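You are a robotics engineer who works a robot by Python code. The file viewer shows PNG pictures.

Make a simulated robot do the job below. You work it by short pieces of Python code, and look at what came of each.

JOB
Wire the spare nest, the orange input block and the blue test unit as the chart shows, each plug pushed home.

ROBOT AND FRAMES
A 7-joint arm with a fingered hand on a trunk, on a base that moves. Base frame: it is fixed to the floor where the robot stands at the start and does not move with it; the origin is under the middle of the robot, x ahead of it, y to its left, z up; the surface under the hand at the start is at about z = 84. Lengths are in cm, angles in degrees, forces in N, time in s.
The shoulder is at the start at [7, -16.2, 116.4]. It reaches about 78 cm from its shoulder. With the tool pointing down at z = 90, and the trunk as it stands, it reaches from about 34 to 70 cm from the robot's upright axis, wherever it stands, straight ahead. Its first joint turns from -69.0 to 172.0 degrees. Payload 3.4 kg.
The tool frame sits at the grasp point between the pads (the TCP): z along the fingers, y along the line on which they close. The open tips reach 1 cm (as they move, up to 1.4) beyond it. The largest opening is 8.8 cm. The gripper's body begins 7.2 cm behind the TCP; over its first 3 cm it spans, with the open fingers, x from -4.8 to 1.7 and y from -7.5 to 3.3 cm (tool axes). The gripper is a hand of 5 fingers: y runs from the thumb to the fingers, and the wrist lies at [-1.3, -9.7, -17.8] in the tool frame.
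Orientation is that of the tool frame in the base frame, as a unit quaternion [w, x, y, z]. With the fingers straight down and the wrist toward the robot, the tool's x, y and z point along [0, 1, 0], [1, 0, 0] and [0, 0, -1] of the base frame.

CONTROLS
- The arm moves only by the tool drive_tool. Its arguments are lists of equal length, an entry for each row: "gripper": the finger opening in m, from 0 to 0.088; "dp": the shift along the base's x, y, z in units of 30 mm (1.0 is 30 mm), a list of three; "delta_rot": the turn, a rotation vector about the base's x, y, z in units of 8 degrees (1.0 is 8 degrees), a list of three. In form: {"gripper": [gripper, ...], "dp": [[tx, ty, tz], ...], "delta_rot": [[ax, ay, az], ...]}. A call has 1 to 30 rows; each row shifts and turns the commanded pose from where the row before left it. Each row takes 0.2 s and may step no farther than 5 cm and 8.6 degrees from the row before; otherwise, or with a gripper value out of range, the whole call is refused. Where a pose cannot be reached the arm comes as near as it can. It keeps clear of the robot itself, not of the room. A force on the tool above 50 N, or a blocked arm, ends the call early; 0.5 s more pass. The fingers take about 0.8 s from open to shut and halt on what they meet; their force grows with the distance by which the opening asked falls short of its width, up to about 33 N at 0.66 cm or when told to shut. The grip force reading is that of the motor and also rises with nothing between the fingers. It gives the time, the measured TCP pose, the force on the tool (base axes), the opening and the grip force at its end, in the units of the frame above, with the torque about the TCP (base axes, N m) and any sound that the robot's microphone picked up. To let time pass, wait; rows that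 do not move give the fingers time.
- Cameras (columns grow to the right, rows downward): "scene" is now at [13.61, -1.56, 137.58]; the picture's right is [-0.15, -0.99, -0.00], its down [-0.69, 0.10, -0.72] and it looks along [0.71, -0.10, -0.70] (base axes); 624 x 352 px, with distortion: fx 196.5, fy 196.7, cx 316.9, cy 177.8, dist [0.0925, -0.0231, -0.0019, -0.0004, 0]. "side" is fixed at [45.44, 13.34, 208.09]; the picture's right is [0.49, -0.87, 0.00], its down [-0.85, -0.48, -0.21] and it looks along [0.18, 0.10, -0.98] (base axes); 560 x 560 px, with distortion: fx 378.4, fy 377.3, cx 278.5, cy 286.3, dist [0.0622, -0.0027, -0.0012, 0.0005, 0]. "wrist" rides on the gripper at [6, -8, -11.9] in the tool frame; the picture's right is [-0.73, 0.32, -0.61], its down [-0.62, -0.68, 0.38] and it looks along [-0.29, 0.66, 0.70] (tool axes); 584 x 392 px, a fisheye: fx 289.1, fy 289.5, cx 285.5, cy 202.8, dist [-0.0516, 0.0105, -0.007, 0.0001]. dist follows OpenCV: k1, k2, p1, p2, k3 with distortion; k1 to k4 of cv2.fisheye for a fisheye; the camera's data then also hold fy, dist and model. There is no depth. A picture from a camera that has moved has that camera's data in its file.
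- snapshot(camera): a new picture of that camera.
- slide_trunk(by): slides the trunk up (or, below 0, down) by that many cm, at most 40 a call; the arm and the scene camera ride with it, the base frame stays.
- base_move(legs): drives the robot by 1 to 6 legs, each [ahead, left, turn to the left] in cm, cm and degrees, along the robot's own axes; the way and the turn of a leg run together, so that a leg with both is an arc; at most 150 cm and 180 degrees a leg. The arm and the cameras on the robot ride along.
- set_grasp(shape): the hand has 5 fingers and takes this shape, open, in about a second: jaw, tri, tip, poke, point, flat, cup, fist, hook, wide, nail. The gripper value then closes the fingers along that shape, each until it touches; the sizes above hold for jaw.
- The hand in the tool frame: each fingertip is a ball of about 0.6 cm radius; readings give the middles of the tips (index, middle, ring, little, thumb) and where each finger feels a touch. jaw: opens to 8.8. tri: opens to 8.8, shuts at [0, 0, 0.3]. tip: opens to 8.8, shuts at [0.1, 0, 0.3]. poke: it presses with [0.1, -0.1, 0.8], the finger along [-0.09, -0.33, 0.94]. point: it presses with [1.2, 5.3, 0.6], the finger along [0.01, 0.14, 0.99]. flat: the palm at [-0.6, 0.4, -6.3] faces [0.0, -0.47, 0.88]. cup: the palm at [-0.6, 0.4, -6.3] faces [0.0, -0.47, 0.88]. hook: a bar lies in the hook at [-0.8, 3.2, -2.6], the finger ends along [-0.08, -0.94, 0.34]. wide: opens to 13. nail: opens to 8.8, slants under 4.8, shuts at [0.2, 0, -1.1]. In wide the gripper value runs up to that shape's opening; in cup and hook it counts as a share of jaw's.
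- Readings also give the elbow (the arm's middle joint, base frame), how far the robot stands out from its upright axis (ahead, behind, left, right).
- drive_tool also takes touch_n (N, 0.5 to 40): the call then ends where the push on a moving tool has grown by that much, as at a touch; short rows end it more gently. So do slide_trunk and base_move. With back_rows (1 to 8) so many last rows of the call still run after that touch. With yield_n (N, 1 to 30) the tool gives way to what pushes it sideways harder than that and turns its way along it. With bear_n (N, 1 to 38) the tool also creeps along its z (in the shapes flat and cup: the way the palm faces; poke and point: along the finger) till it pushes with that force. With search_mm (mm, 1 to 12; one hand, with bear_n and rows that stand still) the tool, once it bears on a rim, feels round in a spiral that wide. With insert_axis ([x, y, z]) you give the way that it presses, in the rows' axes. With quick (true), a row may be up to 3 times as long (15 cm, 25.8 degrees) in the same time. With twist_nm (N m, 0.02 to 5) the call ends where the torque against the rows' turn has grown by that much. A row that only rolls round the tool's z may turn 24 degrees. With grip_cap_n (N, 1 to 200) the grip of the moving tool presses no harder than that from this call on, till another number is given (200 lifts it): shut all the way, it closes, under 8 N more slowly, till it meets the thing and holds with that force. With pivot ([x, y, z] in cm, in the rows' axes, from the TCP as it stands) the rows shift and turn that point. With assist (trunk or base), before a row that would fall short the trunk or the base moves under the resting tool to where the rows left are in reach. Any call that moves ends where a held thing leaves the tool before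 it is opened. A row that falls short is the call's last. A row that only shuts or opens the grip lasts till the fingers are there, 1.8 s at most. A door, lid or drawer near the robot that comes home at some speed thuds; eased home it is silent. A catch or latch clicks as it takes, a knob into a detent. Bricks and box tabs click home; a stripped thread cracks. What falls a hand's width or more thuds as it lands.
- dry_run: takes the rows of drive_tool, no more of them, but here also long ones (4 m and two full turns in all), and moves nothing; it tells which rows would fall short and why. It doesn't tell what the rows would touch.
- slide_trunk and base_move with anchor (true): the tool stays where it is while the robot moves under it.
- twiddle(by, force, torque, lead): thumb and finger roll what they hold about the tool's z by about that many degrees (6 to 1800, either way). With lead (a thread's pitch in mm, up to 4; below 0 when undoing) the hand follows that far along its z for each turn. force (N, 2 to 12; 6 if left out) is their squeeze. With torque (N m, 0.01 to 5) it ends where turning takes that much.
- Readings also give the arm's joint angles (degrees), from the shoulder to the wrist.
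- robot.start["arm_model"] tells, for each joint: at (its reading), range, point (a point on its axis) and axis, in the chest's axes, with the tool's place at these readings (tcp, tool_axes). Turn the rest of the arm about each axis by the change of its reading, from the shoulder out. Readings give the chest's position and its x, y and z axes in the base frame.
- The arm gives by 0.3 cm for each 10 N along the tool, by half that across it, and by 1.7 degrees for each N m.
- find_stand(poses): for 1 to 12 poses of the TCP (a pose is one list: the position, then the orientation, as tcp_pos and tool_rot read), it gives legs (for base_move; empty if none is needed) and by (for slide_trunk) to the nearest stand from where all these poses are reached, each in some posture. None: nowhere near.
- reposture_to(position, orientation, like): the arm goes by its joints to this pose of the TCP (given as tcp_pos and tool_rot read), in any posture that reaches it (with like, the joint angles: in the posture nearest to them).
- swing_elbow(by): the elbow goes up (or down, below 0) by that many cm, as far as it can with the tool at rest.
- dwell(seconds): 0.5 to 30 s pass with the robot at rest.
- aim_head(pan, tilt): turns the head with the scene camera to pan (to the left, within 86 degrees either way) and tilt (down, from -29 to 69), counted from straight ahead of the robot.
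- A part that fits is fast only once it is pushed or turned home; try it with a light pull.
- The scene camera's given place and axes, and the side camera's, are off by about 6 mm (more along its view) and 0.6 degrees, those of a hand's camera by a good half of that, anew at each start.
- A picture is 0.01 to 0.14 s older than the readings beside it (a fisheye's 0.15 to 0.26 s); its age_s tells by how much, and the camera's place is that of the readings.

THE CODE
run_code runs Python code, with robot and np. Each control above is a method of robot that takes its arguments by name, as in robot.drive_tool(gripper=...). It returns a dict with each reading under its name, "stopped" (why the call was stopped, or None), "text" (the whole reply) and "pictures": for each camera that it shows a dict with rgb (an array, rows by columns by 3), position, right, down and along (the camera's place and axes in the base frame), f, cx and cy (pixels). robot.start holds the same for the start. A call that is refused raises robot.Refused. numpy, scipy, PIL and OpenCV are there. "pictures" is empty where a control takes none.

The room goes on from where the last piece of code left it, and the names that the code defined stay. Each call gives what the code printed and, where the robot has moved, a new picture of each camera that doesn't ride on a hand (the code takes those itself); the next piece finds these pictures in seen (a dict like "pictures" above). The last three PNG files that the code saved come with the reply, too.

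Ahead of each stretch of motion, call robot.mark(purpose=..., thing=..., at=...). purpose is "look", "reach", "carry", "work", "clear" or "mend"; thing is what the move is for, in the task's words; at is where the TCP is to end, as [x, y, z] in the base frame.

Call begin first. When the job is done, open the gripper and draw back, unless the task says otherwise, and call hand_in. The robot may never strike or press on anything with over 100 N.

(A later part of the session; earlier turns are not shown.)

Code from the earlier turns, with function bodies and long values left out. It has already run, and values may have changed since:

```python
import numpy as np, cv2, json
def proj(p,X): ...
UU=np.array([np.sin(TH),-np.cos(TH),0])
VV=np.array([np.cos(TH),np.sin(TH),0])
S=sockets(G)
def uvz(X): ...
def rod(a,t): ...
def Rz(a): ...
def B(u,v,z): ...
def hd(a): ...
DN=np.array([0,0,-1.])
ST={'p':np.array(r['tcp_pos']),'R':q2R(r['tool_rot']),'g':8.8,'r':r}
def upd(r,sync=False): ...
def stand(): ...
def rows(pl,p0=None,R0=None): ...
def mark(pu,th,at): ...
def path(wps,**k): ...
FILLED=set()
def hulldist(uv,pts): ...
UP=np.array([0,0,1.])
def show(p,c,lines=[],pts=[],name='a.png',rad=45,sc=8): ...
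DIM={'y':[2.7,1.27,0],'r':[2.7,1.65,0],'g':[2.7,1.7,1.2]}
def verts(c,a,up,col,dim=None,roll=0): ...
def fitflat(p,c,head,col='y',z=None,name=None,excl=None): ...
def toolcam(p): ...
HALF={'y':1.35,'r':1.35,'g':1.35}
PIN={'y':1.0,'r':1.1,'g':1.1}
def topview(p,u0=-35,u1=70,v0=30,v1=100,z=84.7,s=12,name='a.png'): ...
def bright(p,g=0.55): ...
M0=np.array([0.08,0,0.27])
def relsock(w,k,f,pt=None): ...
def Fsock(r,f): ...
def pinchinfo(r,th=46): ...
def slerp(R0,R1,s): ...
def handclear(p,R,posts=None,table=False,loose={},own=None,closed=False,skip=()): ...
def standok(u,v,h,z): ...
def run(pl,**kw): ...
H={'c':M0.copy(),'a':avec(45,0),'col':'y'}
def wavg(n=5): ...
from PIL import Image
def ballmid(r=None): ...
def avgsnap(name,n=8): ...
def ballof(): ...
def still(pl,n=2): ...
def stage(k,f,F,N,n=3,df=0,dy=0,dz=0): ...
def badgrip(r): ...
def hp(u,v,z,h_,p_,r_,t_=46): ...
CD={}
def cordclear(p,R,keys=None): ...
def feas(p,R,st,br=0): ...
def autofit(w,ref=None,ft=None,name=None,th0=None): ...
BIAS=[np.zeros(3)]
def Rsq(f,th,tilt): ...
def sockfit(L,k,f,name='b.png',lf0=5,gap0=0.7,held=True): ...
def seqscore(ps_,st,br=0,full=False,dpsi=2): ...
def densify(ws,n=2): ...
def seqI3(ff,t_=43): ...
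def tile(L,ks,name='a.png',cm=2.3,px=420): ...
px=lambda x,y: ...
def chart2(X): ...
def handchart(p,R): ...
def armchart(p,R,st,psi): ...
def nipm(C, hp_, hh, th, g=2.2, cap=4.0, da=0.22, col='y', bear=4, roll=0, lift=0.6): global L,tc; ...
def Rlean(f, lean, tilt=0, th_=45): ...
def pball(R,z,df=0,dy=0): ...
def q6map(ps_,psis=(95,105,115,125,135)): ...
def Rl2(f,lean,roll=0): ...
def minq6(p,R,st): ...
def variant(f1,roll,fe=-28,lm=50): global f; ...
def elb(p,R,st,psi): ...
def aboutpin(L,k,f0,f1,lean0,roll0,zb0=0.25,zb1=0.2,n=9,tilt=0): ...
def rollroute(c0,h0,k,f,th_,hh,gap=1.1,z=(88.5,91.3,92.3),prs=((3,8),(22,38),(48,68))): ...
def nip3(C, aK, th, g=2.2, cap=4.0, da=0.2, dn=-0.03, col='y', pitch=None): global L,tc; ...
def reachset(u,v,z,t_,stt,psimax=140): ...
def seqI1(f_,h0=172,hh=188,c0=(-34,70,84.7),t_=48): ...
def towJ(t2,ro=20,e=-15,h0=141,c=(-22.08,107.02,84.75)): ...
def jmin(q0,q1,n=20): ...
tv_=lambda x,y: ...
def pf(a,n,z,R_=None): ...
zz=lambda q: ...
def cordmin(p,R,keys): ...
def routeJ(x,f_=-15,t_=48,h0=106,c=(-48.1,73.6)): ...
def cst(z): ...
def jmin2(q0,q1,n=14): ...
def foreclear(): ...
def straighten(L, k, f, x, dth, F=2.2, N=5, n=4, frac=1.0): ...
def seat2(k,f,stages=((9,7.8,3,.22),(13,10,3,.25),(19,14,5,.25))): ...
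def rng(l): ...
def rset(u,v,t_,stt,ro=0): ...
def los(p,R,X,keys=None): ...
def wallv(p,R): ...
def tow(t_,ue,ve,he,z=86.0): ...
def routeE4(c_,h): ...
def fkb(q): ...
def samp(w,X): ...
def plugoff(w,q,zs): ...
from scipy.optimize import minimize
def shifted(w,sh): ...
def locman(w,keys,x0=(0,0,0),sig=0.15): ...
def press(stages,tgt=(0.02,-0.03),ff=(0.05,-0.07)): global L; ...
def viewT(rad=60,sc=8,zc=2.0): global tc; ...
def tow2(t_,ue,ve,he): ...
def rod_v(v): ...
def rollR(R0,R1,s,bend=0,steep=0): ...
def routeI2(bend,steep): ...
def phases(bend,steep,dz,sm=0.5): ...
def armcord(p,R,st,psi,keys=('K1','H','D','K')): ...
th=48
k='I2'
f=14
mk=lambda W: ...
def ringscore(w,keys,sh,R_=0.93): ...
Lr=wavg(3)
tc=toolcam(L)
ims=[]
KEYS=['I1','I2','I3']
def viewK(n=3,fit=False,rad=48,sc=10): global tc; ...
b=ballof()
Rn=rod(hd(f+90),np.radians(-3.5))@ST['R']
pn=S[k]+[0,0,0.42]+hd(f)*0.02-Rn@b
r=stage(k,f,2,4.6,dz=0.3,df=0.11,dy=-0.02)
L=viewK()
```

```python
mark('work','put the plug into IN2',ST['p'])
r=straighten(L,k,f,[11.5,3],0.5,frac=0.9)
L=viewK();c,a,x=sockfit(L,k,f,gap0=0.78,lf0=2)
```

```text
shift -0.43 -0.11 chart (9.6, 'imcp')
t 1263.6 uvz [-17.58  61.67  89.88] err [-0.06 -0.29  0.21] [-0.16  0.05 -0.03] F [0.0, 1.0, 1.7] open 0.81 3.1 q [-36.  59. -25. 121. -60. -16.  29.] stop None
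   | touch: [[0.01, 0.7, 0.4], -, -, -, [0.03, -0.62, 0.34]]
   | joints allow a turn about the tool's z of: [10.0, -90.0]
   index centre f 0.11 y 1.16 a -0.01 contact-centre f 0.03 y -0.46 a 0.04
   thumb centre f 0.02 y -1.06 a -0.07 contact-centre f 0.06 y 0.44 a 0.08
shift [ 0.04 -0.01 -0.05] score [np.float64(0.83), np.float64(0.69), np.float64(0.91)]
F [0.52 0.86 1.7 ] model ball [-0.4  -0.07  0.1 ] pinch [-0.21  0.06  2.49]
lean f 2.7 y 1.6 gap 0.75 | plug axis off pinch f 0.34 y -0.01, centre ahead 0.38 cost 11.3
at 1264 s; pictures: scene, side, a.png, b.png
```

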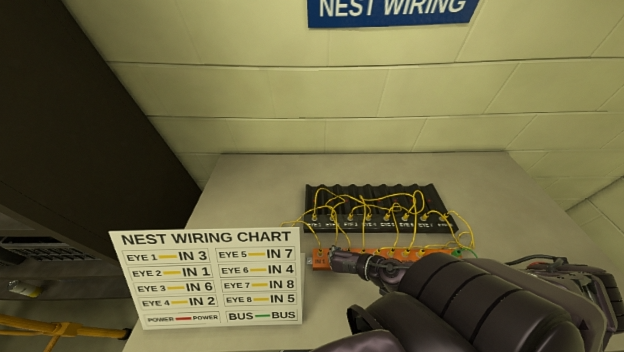

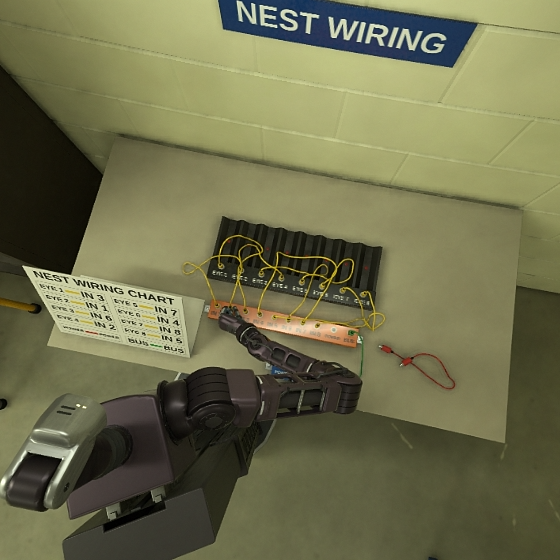

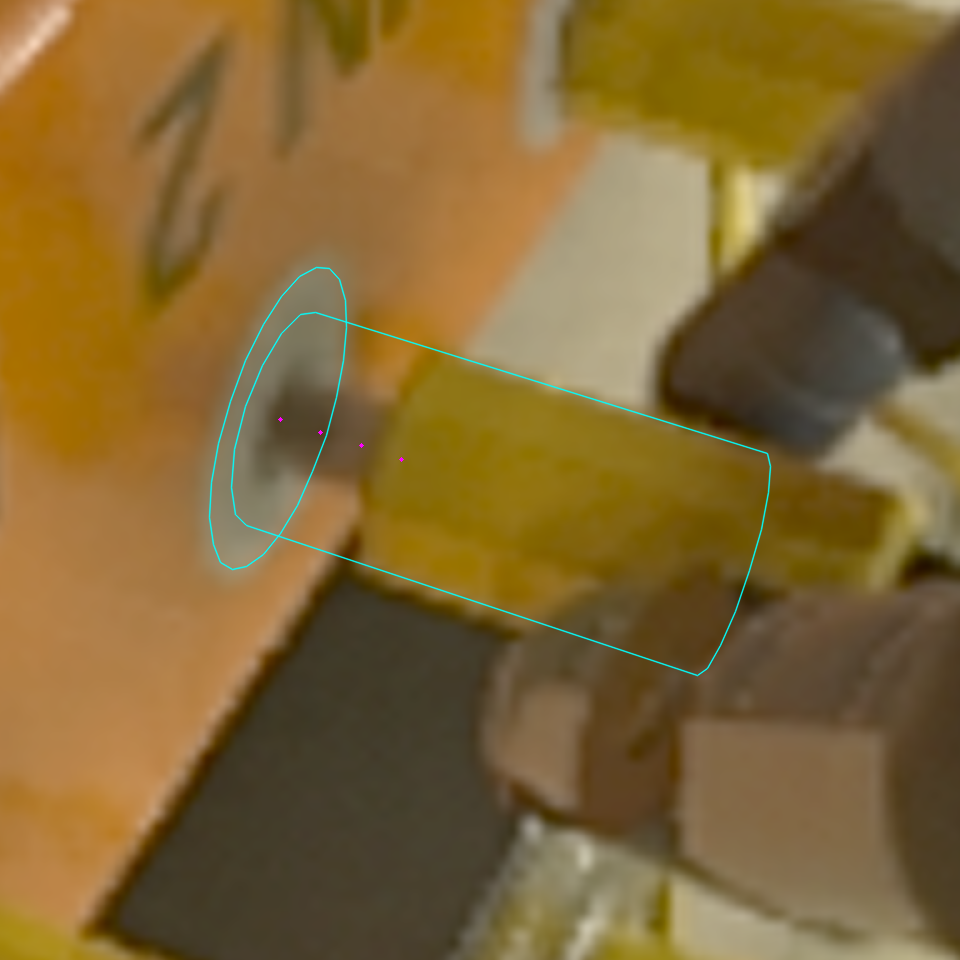

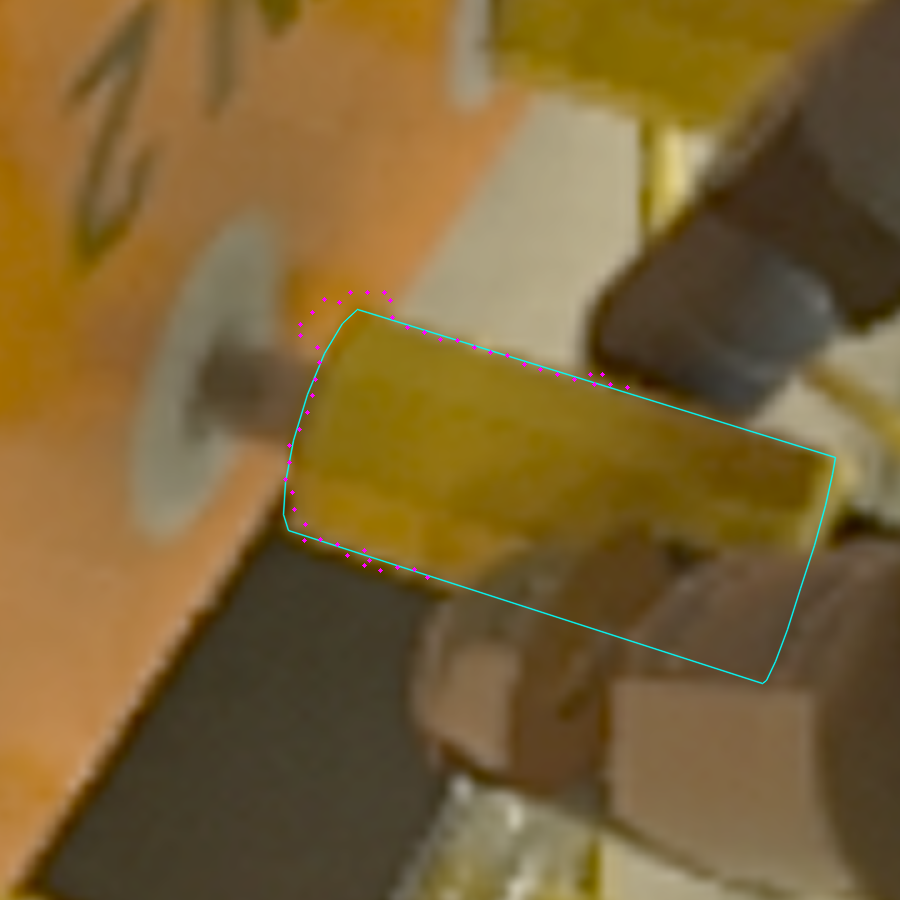

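```python
mark('work','press the plug home in IN2',ST['p']-[0,0,0.8])
r=stage(k,f,6,6,n=3,dz=0.22,df=0.0,dy=-0.05);L=viewK(2);print(badgrip(r));c,a,x=sockfit(L,k,f,gap0=0.7,lf0=2,name=None)
if not badgrip(r) and abs(x[0])<9:
    r=stage(k,f,9,7.8,n=3,dz=0.2,df=float(np.clip(-x[0]*0.02,-0.08,0.06)),dy=-0.06);L=viewK();print(badgrip(r));c,a,x=sockfit(L,k,f,gap0=0.6,lf0=2)
```

```text
t 1264.7 uvz [-17.42  61.65  89.68] err [ 0.02 -0.34  0.26] [0.05 0.02 0.07] F [0.5, 0.9, 4.5] open 0.62 6.6 q [-36.  58. -25. 120. -60. -15.  30.] stop None
   | mean force: [0.09, 0.47, 4.13]
   | touch: [[0.09, 0.86, 0.38], -, -, -, [-0.1, -0.63, 0.34]]
   | joints allow a turn about the tool's z of: [10.0, -100.0]
   index centre f 0.17 y 1.08 a 0.13 contact-centre f -0.09 y -0.22 a -0.04
   thumb centre f 0.14 y -1.03 a -0.08 contact-centre f 0.03 y 0.40 a -0.01
shift [-0.05  0.02  0.05] score [np.float64(0.82), np.float64(0.66), np.float64(0.9)]
F [0.32 0.36 4.13] model ball [-0.44 -0.13 -0.08] pinch [-0.17 -0.01  2.25]
False
lean f -0.2 y -0.2 gap 0.73 | plug axis off pinch f 0.16 y 0.00, centre ahead 0.16 cost 14.5
t 1265.6 uvz [-17.38  61.72  89.62] err [ 0.1  -0.28  0.36] [ 0.09 -0.    0.05] F [0.4, 0.9, 5.4] open 0.7 7.5 q [-37.  58. -24. 120. -61. -14.  30.] stop None
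   | mean force: [-0.16, 0.36, 5.63]
   | touch: [[0.04, 0.75, 0.39], -, -, -, [-0.1, -0.63, 0.36]]
   | joints allow a turn about the tool's z of: [10.0, -100.0]
   index centre f 0.25 y 1.03 a -0.01 contact-centre f -0.14 y -0.28 a 0.06
   thumb centre f 0.14 y -1.03 a -0.08 contact-centre f 0.05 y 0.40 a 0.00
shift [-0.03 -0.02 -0.01] score [np.float64(0.8), np.float64(0.68), np.float64(0.89)]
F [0.05 0.39 5.63] model ball [-0.39 -0.18 -0.24] pinch [-0.09 -0.1   2.16]
False
lean f 1.2 y -2.4 gap 0.64 | plug axis off pinch f 0.12 y 0.00, centre ahead 0.17 cost 14.4
at 1266 s; pictures: scene, side, a.png, b.png
```

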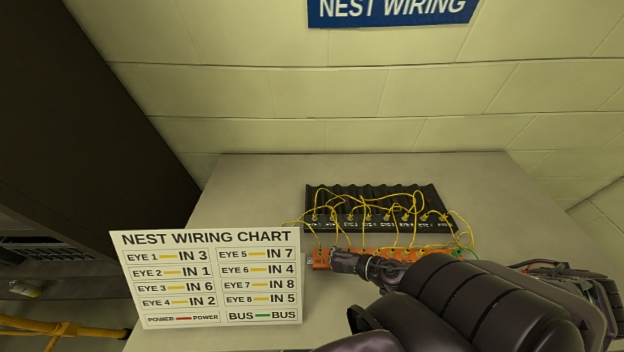

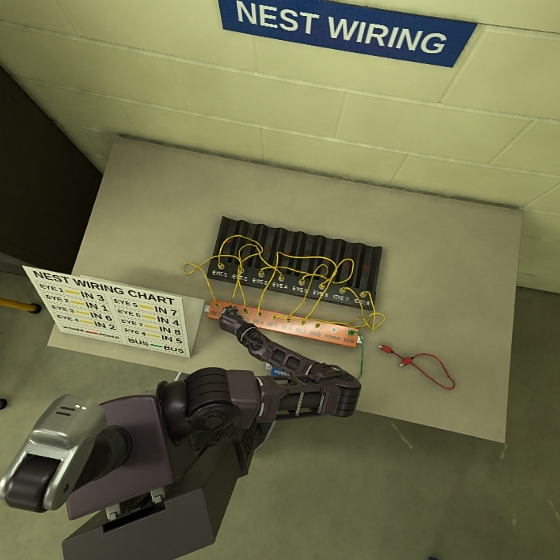

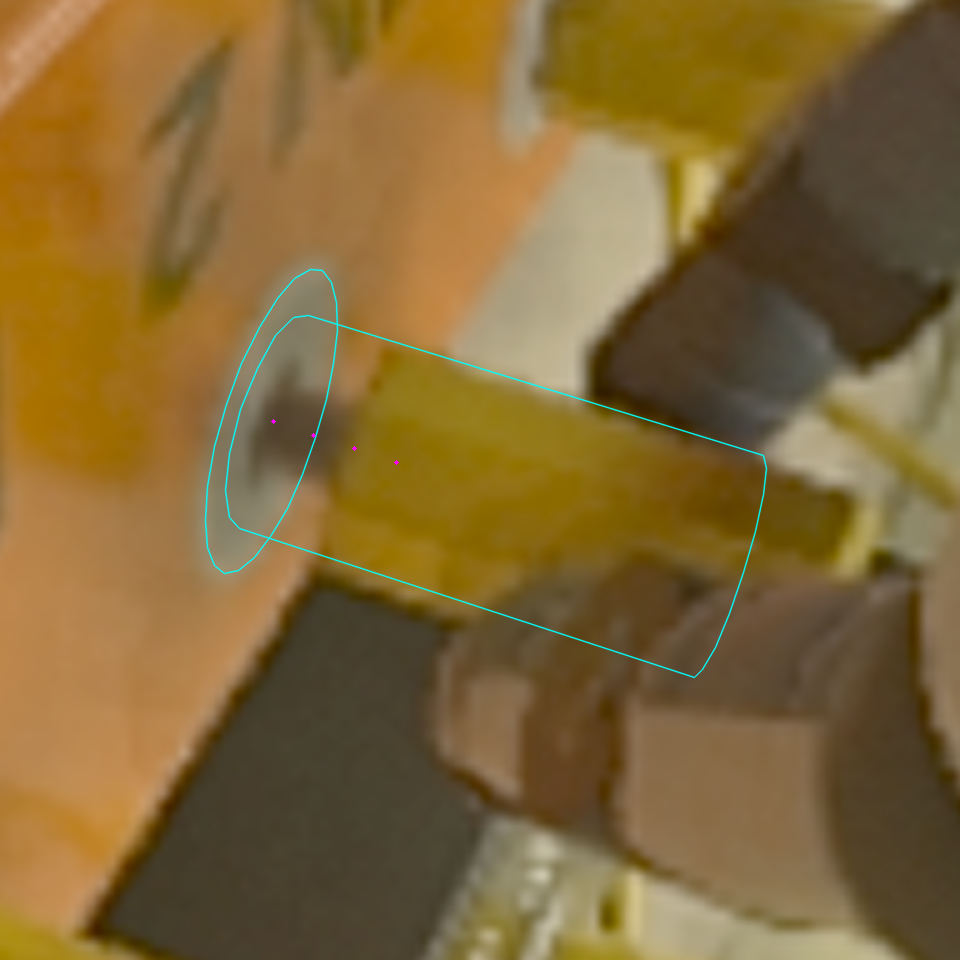

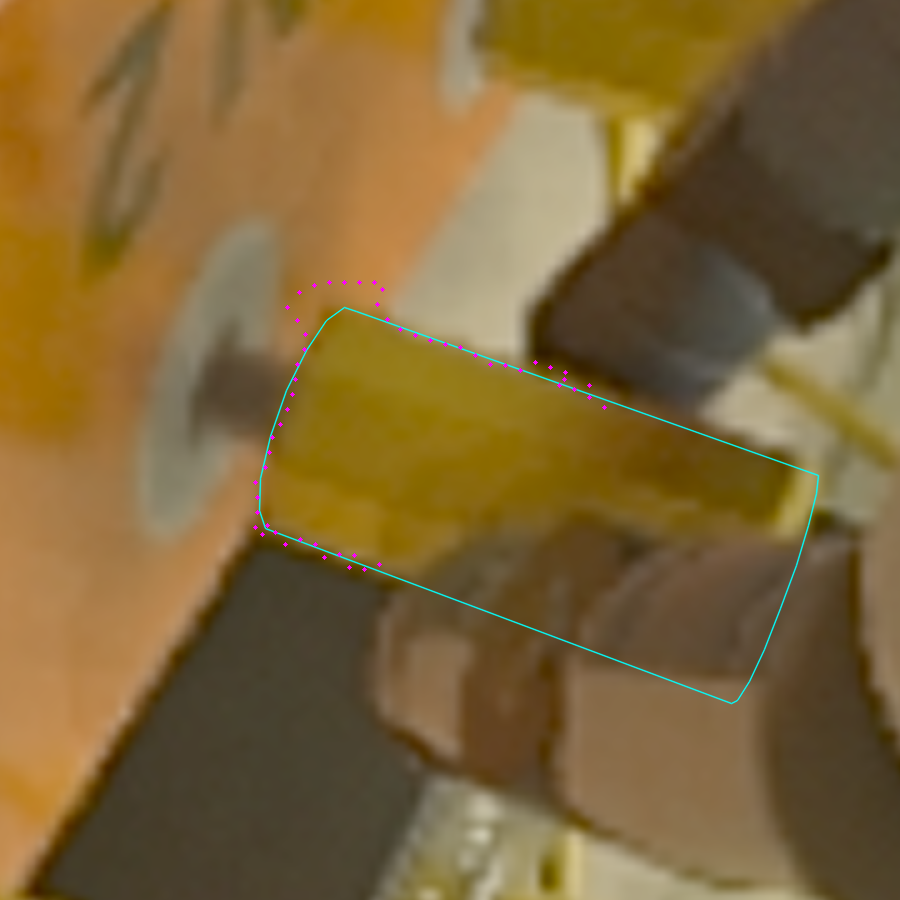

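```python
mark('work','press the plug home in IN2',ST['p']-[0,0,0.8])
done=press(((13,10.5,3,.3),(18,14,4,.3)),tgt=(-0.05,-0.05),ff=(0.03,-0.04))
if not done: c,a,x=sockfit(L,k,f,gap0=0.5,lf0=1)
```

```text
t 1266.5 uvz [-17.58  61.71  89.11] err [-0.05 -0.13  0.11] [ 0.12 -0.1  -0.05] F [-0.5, 1.1, 10.5] open 0.73 10.9 q [-36.  57. -24. 119. -62. -13.  30.] stop None
   | mean force: [-0.25, 0.53, 10.14]
   | touch: [[0.03, 0.88, 0.39], -, -, -, [-0.16, -0.5, 0.2]]
   | joints allow a turn about the tool's z of: [40.0, -100.0]
   index centre f 0.12 y 1.16 a 0.04 contact-centre f 0.01 y -0.28 a 0.01
   thumb centre f 0.06 y -0.89 a -0.22 contact-centre f 0.05 y 0.39 a -0.01
shift [0.05 0.01 0.08] score [np.float64(0.76), np.float64(0.6), np.float64(0.91)]
F [ 0.06  0.58 10.14] model ball [-0.29 -0.14 -0.51] pinch [-0.11  0.08  1.93]
t 1267.8 uvz [-17.41  61.72  88.79] err [-0.1  -0.3   0.06] [ 0.17 -0.07  0.01] F [-2.5, -0.1, 14.6] open 0.73 14.5 q [-37.  55. -22. 118. -64. -11.  31.] stop None
   | mean force: [-1.26, 0.51, 12.11]
   | touch: [[-0.01, 0.89, 0.35], -, -, -, [-0.07, -0.5, 0.18]]
   | joints allow a turn about the tool's z of: [40.0, -100.0]
   | heard: snap
   index centre f 0.12 y 1.16 a 0.04 contact-centre f 0.00 y -0.27 a -0.05
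   thumb centre f 0.06 y -0.89 a -0.22 contact-centre f -0.03 y 0.39 a 0.04
shift [-0.03  0.04  0.03] score [np.float64(0.65), np.float64(-0.0), np.float64(0.89)]
F [-0.81  1.09 12.11] model ball [-0.34 -0.17 -1.03] pinch [-0.16  0.04  1.4 ]
SNAP
at 1268 s; pictures: scene, side, a.png
```

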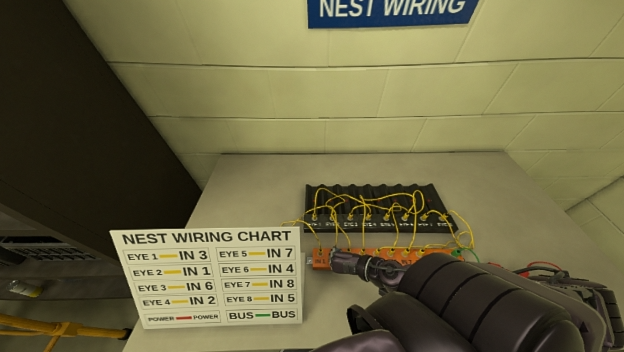

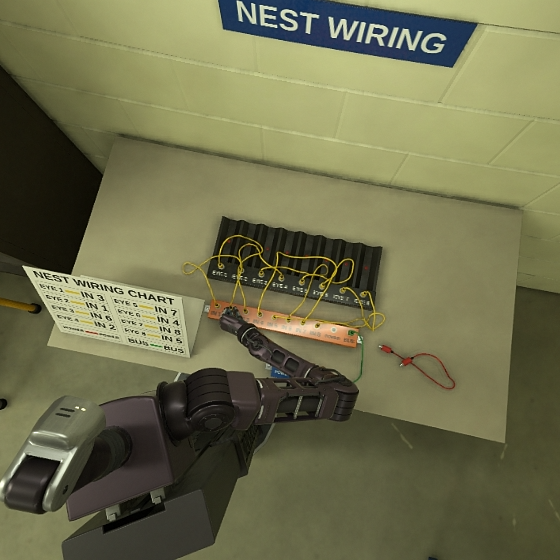

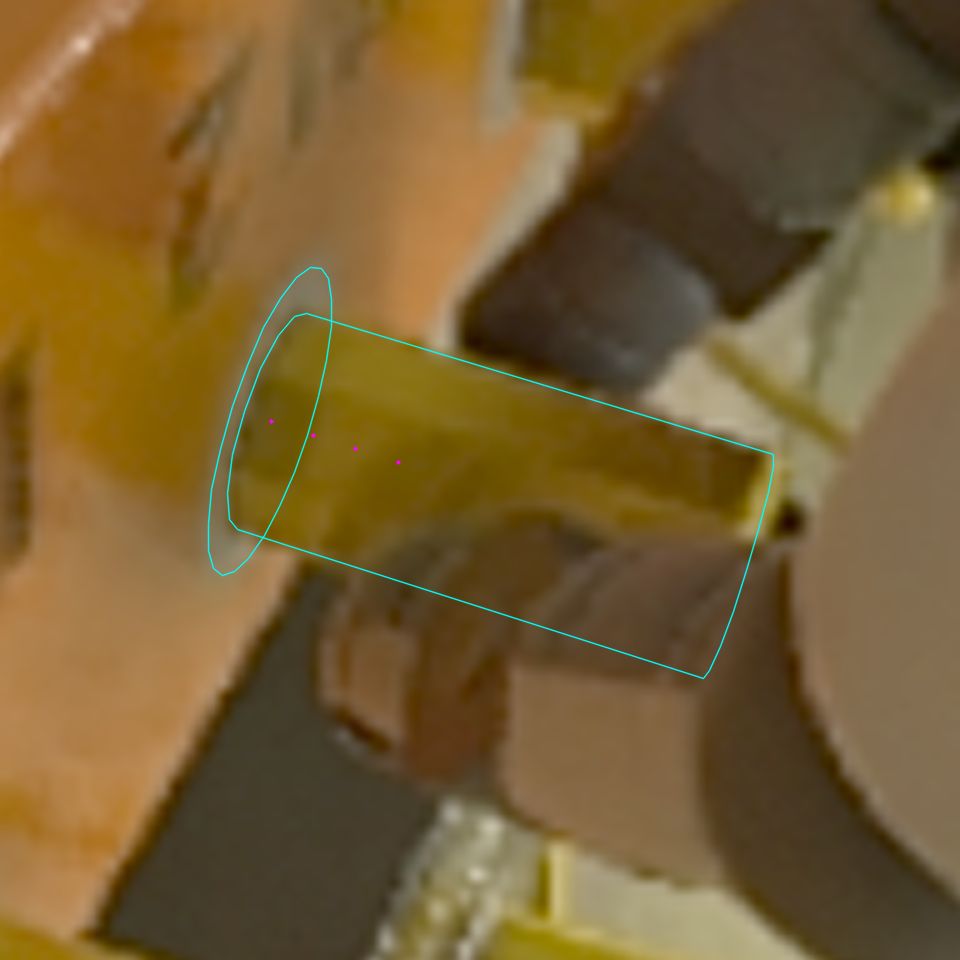

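```python
mark('work','light pull on the plug in IN2',ST['p']+[0,0,0.8])
R=ST['R'];p1=ST['p']+[0,0,0.045*max(0,ST['r']['wrist_force'][2]-3)]
r=run([(p1,R,0)]*5,bear_n=3.5,insert_axis=[0,0,1],grip_cap_n=9);pinchinfo(r,th);FILLED.add('I2')
L=viewK()
sd3=avgsnap('side',6);sc3=avgsnap('scene',4);topview(sd3,-5,70,38,85,z=84.7,s=16,name='b.png')
```

```text
t 1269.0 uvz [-17.35  61.96  89.53] err [ 0.28 -0.28  0.5 ] [-0.59  0.2   0.  ] F [-0.8, 0.5, -6.4] open 0.6 9.1 q [-37.  58. -24. 120. -61. -14.  30.] stop None
   | mean force: [-1.48, 0.74, -5.36]
   | touch: [[0.09, 0.74, 0.39], -, -, -, [0.46, -0.53, 0.46]]
   | joints allow a turn about the tool's z of: [10.0, -100.0]
   index centre f 0.05 y 1.14 a 0.05 contact-centre f 0.03 y -0.40 a 0.04
   thumb centre f -0.27 y -0.83 a 0.23 contact-centre f 0.16 y 0.30 a 0.18
shift [ 0.05 -0.08  0.01] score [np.float64(0.81), np.float64(0.77), np.float64(0.9)]
F [-0.88  1.4  -5.36] model ball [-0.29 -0.39 -0.26] pinch [-0.27 -0.14  1.94]
at 1269 s; pictures: scene, side, a.png, b.png
```

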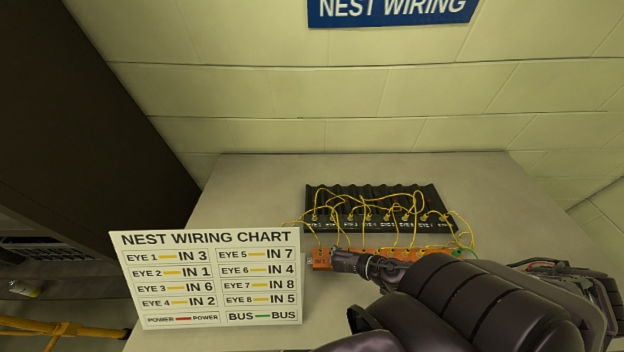

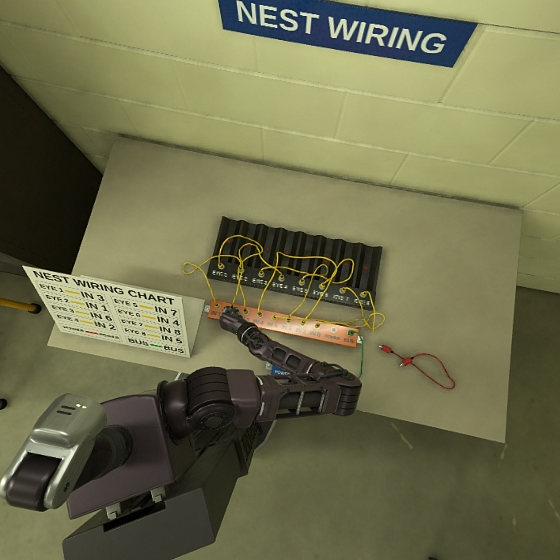

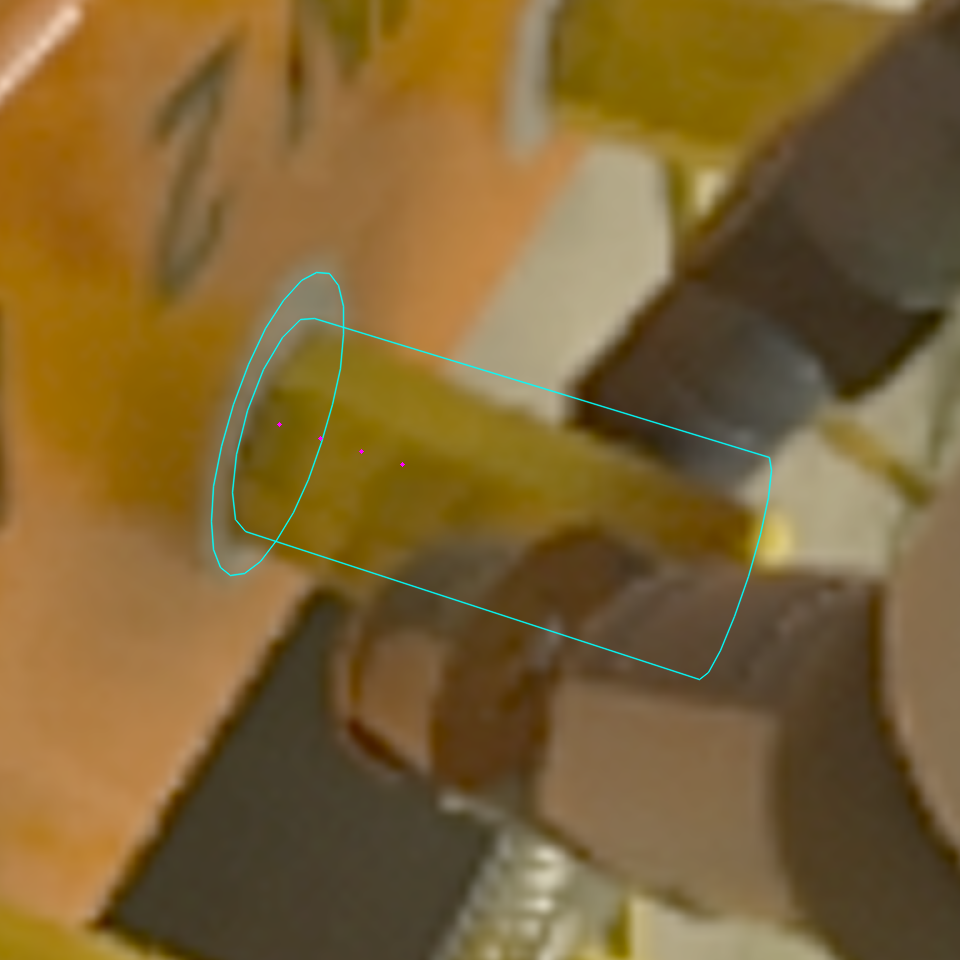

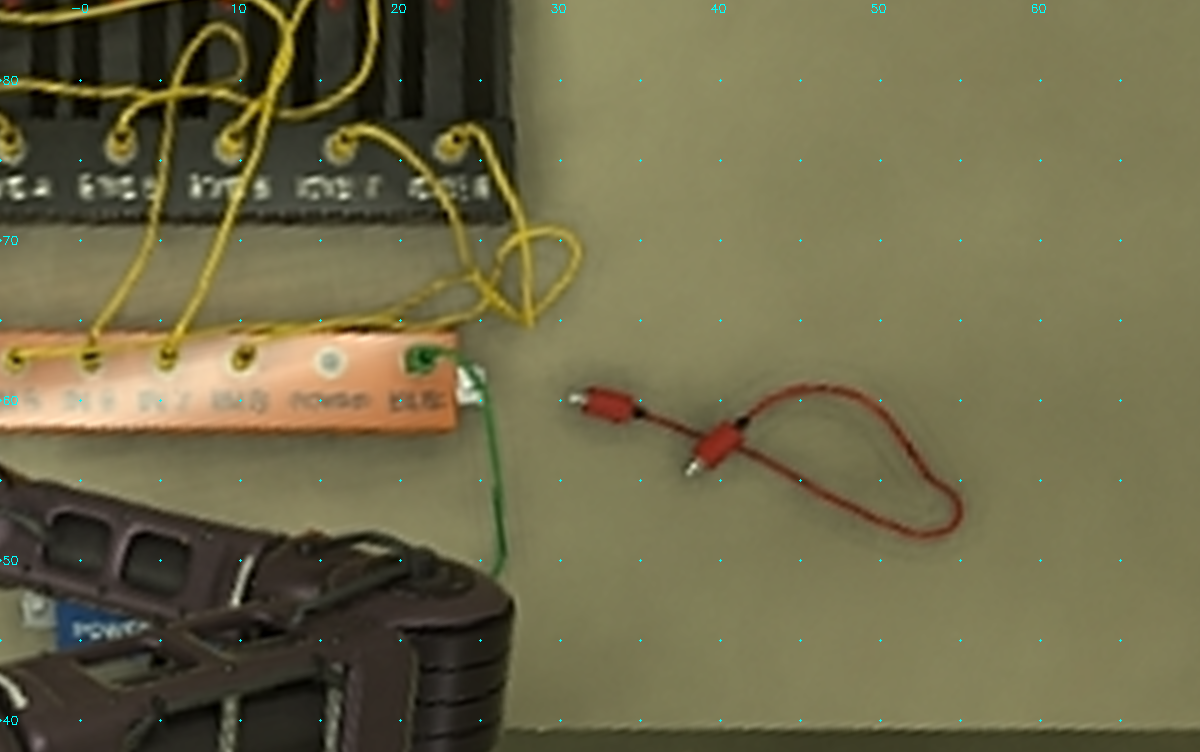

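```python
print({q:uvz(S[q]).round(2) for q in ('IP','IB','TP','TB','I8')},DIM,HALF,PIN)
for nm,(u,v,h_) in (('R2',(39.8,57.2,131)),('R1',(33,59.7,77))):
    Cx,hx,e=fitflat(sd3,B(u,v,84.9),h_,col='r');print(nm,uvz(Cx),hx,e)
CD['G']=np.array([[21.3,62.2,91],[22.5,62.3,92.8],[24.5,61,92.3],[25.5,56,89],[26,51,85.5],[23,47.6,84.5],[17,47.8,86],[13,48,90],[10,48,93],[8.2,48,91.5]])
def routeIP(f_,c_=(39.8,57.2,85.1),h=131):
    W=[(c_[0],c_[1],c_[2],h,0,0),(c_[0]+0.3,c_[1]+0.4,87,h-2,0,0),(42,61,90.5,118,0,2),(44,66,94.5,98,5,10),(36,66,98,f_+90,20,35),(25,63.5,98,f_+90,48,68),(16.3,62.3,94,f_+90,76,87)]
    Rh=Rsq(f_,48,0);return [hp(*w_,48) for w_ in W]+[(S['IP']+[0,0,2.6]-Rh@M0,Rh),(S['IP']+[0,0,1.35]-Rh@M0,Rh)]
ws=routeIP(0);wd=densify(ws);res=[]
for u in (15,22,29,36,43):
  for v in (6,11,16):
    for h_ in (20,35,50):
      for z in (124,132):
        stt=(u,v,h_,z)
        if not standok(*stt): continue
        tp=seqscore([(S['TP']+[0,0,1.6],Rsq(5,48,0)),(S['TP']+[0,0,8],Rsq(5,48,0))],stt,0)
        res.append((round(seqscore(wd,stt,0,dpsi=3)),round(tp),stt))
res.sort(key=lambda r_:-min(r_[:2])-0.2*r_[0])
for r_ in res[:14]: print(r_)
for w_ in ws: print(uvz(w_[0]).round(),cordclear(*w_),handclear(*w_,closed=True))
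```

```text
{'IP': array([15.34, 62.12, 86.97]), 'IB': array([20.69, 62.12, 86.97]), 'TP': array([ 2.07, 48.04, 87.38]), 'TB': array([ 8.09, 48.04, 87.38]), 'I8': array([ 9.82, 62.12, 86.97])} {'y': [2.7, 1.27, 0], 'r': [2.7, 1.65, 0], 'g': [2.66, 1.38, 1.4]} {'y': 1.35, 'r': 1.35, 'g': 1.33} {'y': 0.92, 'r': 1.1, 'g': 1.3}
R2 [39.88 57.23 84.9 ] 124.8913180841385 0.34703892973930683
R1 [33.07 59.66 84.9 ] 76.67024166832654 0.30952863297740124
(29, 22, (43, 6, 35, 132))
(24, 22, (43, 6, 35, 124))
(22, 21, (36, 6, 20, 124))
(25, 19, (36, 6, 35, 132))
(25, 19, (43, 6, 50, 132))
(27, 18, (43, 11, 35, 132))
(22, 17, (29, 6, 20, 124))
(22, 17, (36, 6, 35, 124))
(20, 17, (29, 6, 35, 132))
(25, 16, (36, 6, 20, 132))
(23, 16, (36, 6, 50, 132))
(18, 17, (43, 11, 35, 124))
(20, 16, (43, 6, 50, 124))
(19, 16, (29, 6, 50, 132))
[40. 57. 85.] [] (15.1, 'ipip/0')
[40. 58. 87.] [] (15.5, 'itip/0')
[42. 61. 91.] [] (17.4, 'idip/2')
[44. 66. 95.] [] (18.9, 'itip/2')
[36. 66. 98.] [] (14.7, 'itip/2')
[25. 63. 98.] [] (7.7, 'ttip/10')
[16. 62. 94.] [] (3.7, 'ttip/10')
[15. 62. 90.] [] (1.9, 'itip/0')
[15. 62. 89.] [] (0.7, 'itip/0')
at 1269 s; pictures: none, as the robot has not moved
```

```python
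R=ST['R'];p1=ST['p']-[0,0,0.4]+hd(f+90)*0.15
mark('clear','plug in IN2',p1+[0,0,2])
r=run([(p1,R,0),(p1,R,2.3),(p1+[0,0,0.8],R,2.3),(p1+[0,0,2.2],R,2.3),(p1+[0,0,2.2],R,2.3)],grip_cap_n=4.2)
KEYS=['I1','I2','I3','I4'];L=viewK(4);tile(L,['I1','I2','I3','I4','E2','E3'],'b.png')
```

```text
t 1271.0 uvz [-17.35  61.91  91.33] err [ 0.14 -0.29  0.25] [ 0.12  0.09 -0.08] F [0.4, 0.1, -0.5] open 2.1 0.1 q [-37.  62. -24. 124. -57. -18.  28.] stop None
   | joints allow a turn about the tool's z of: [10.0, -90.0]
shift [-0.05  0.02 -0.55] score [np.float64(0.83), np.float64(0.88), np.float64(0.9), np.float64(0.92)]
F [ 0.39 -0.12 -0.5 ] model ball [-0.29 -0.19  0.97] pinch [-0.1  -0.13  3.29]
at 1271 s; pictures: scene, side, a.png, b.png
```

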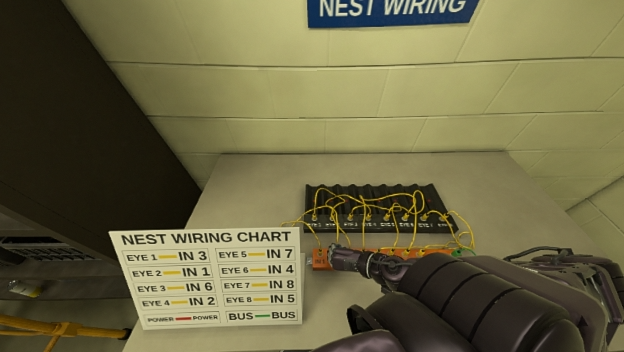

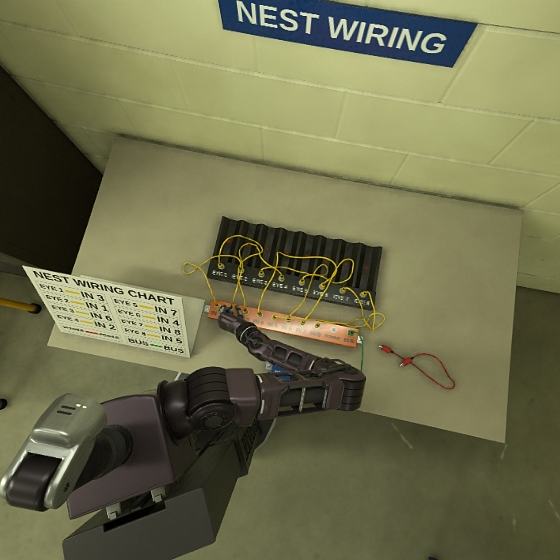

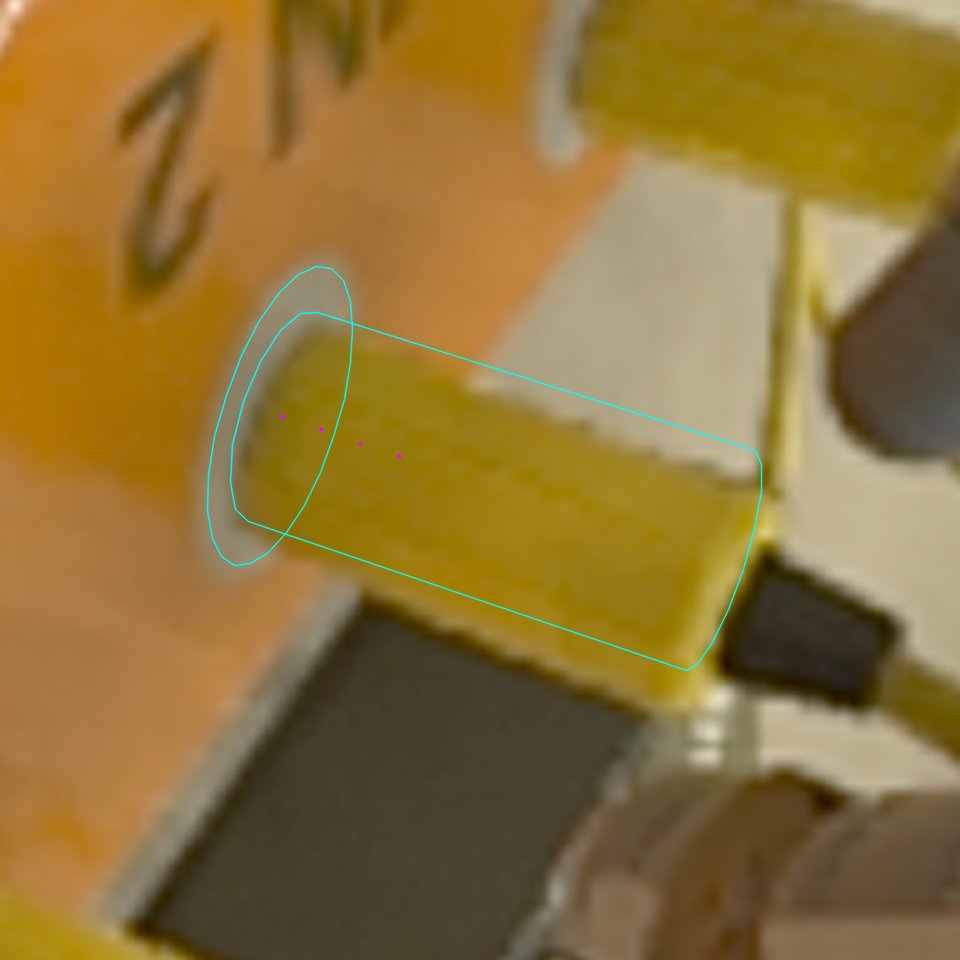

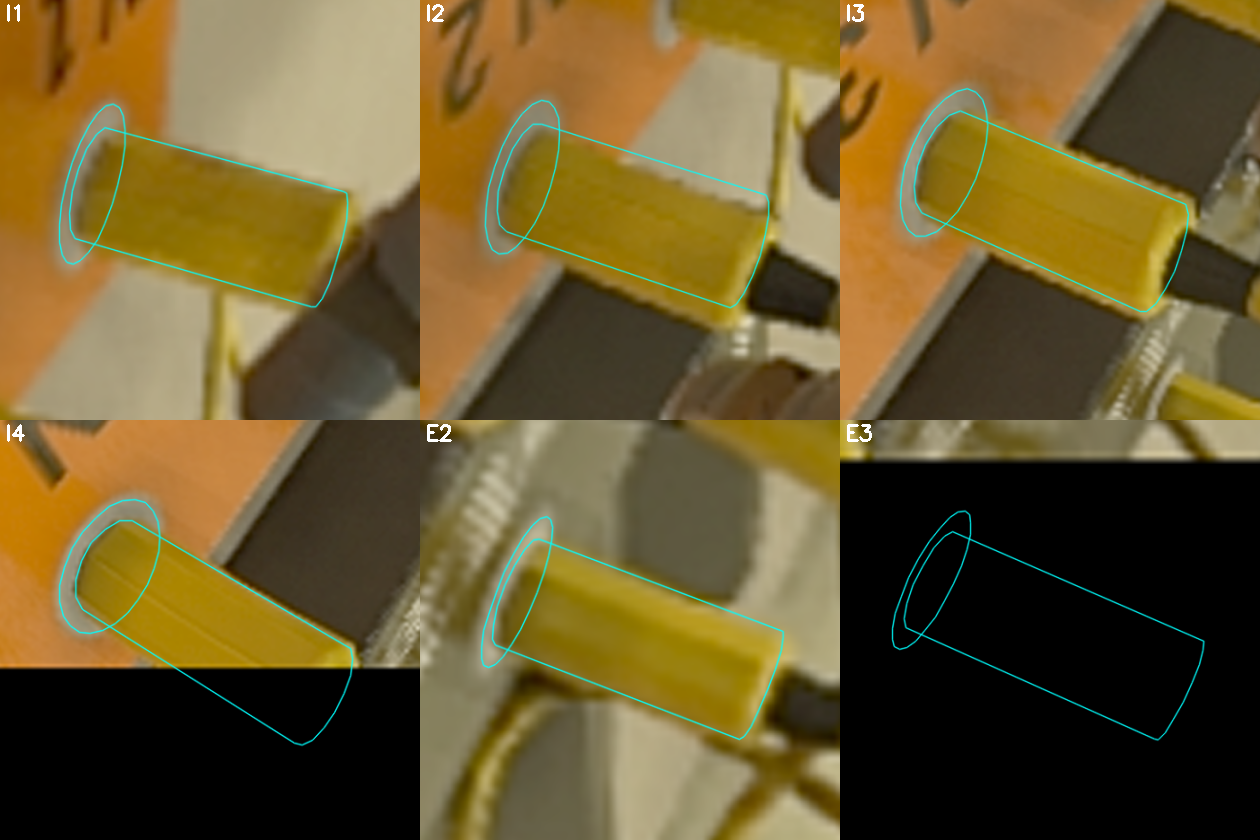

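```python
L=viewK(4);c,a,x=sockfit(L,k,f,gap0=0.1,lf0=2,held=False,name=None)
BIAS[0]=np.zeros(3);ST['p']=np.array(ST['r']['tcp_pos']);R=ST['R'];p0=ST['p'].copy();st0=stand();stt=(42,6.5,35,st0[3])
def prebase(p,R_,stt,st0):
    Q=Rz(st0[2]-stt[2]);return B(st0[0],st0[1],0)+Q@(p-B(stt[0],stt[1],0)),Q@R_
pT,RT=prebase(*hp(41.5,56,102,125,0,0,48),stt,st0);print(uvz(pT))
pl=still(path([(p0+[0,0,3]-hd(f)*2,R,2.8),(p0+[0,0,9]-hd(f)*1.0,slerp(R,RT,0.15),2.8),(pT,RT,2.8)],v=4.4,w=8.4,blend=3),0)
print(len(pl),robot.dry_run(**rows(pl))['text']);print(min(handchart(a_,b_)[0] for a_,b_,_ in pl),[cordclear(a_,b_) for a_,b_,_ in pl])
print([x for x in feas(pT,RT,st0,0) if x[0]%20==0],[x for x in feas(pT,RT,st0,1) if x[0]%20==0])
```

```text
shift [-0.04  0.02 -0.55] score [np.float64(0.83), np.float64(0.88), np.float64(0.9), np.float64(0.92)]
F [ 0.39 -0.12 -0.5 ] model ball [-0.29 -0.19  0.97] pinch [-0.1  -0.13  3.3 ]
lean f 3.0 y -6.7 gap 0.20 | plug axis off pinch f 0.27 y -0.26, centre ahead 1.73 cost 15.6
[-17.55  74.34 102.15]
18 every row is in reach
fingertips at the last pose, as now bent (base frame): [[66.8, 40.3, 101.8], [67.9, 36.4, 104.6], [68.8, 35.1, 104.2], [69.5, 34.4, 104.0], [64.4, 37.6, 101.9]]
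7.7 [[], [], [], [], [], [], [], [], [], [], [], [], [], [], [], [], [], []]
[(40, [-12, 45, 18, 106, 86, -63, 8]), (80, [-19, 74, -3, 106, 112, -29, 1]), (100, [37, 87, -73, 106, 150, -16, -29])] [(100, [37, 87, -73, 106, -30, 16, 151])]
at 1271 s; pictures: scene, side, a.png
```

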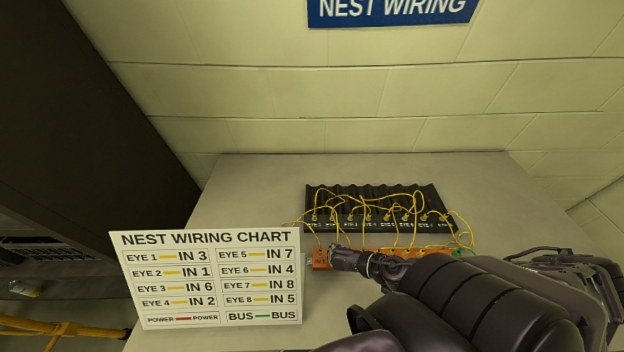

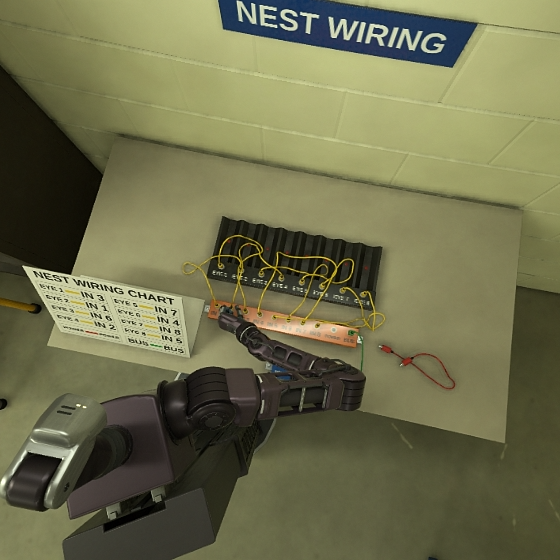

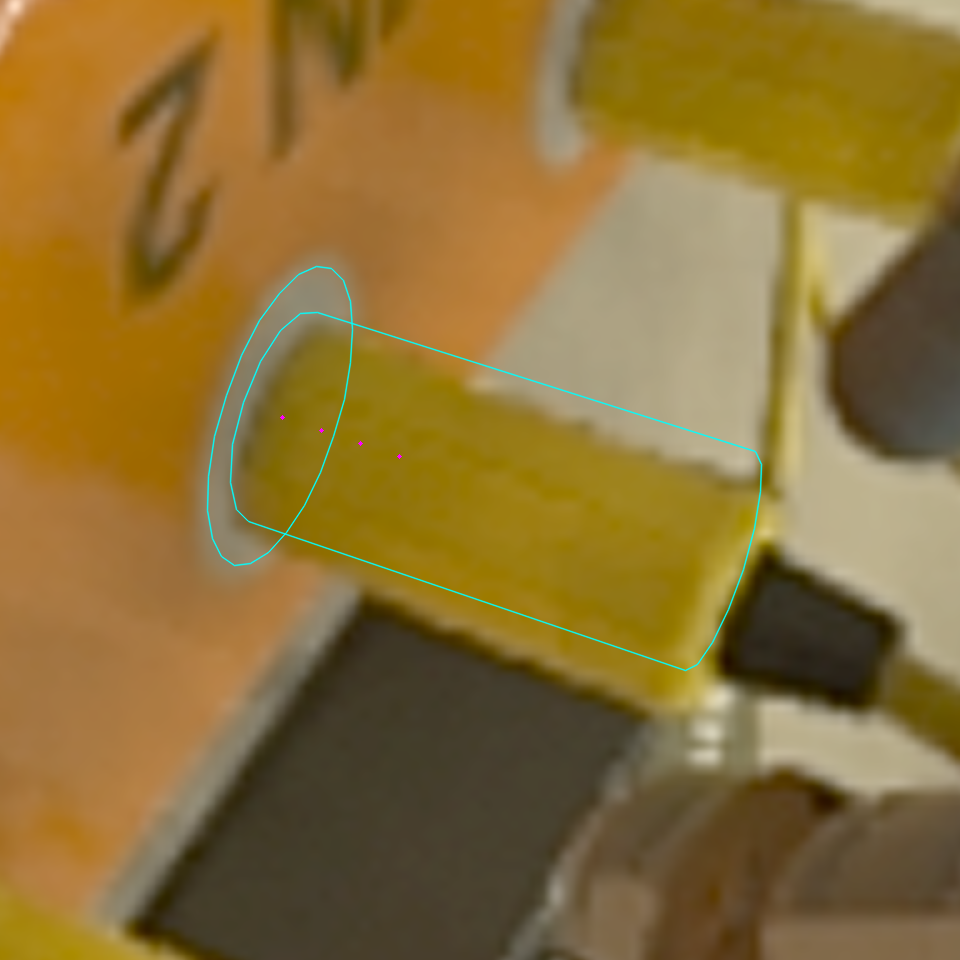

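```python
r=robot.dwell(seconds=1.0);upd(r,True);BIAS[0]=B(-0.25,-0.02,-0.24)
L=viewK(4);c,a,x=sockfit(L,k,f,gap0=0.1,lf0=2,held=False,name=None);BIAS[0]=np.zeros(3);ST['p']=np.array(ST['r']['tcp_pos'])
```

```text
shift [-0.02  0.07  0.02] score [np.float64(0.86), np.float64(0.88), np.float64(0.91), np.float64(0.93)]
F [ 0.08 -0.02 -0.09] model ball [-0.26 -0.22  1.52] pinch [-0.07 -0.15  3.85]
lean f 4.4 y -7.3 gap 0.19 | plug axis off pinch f 0.35 y -0.31, centre ahead 2.28 cost 45.9
at 1272 s; pictures: scene, side, a.png
```

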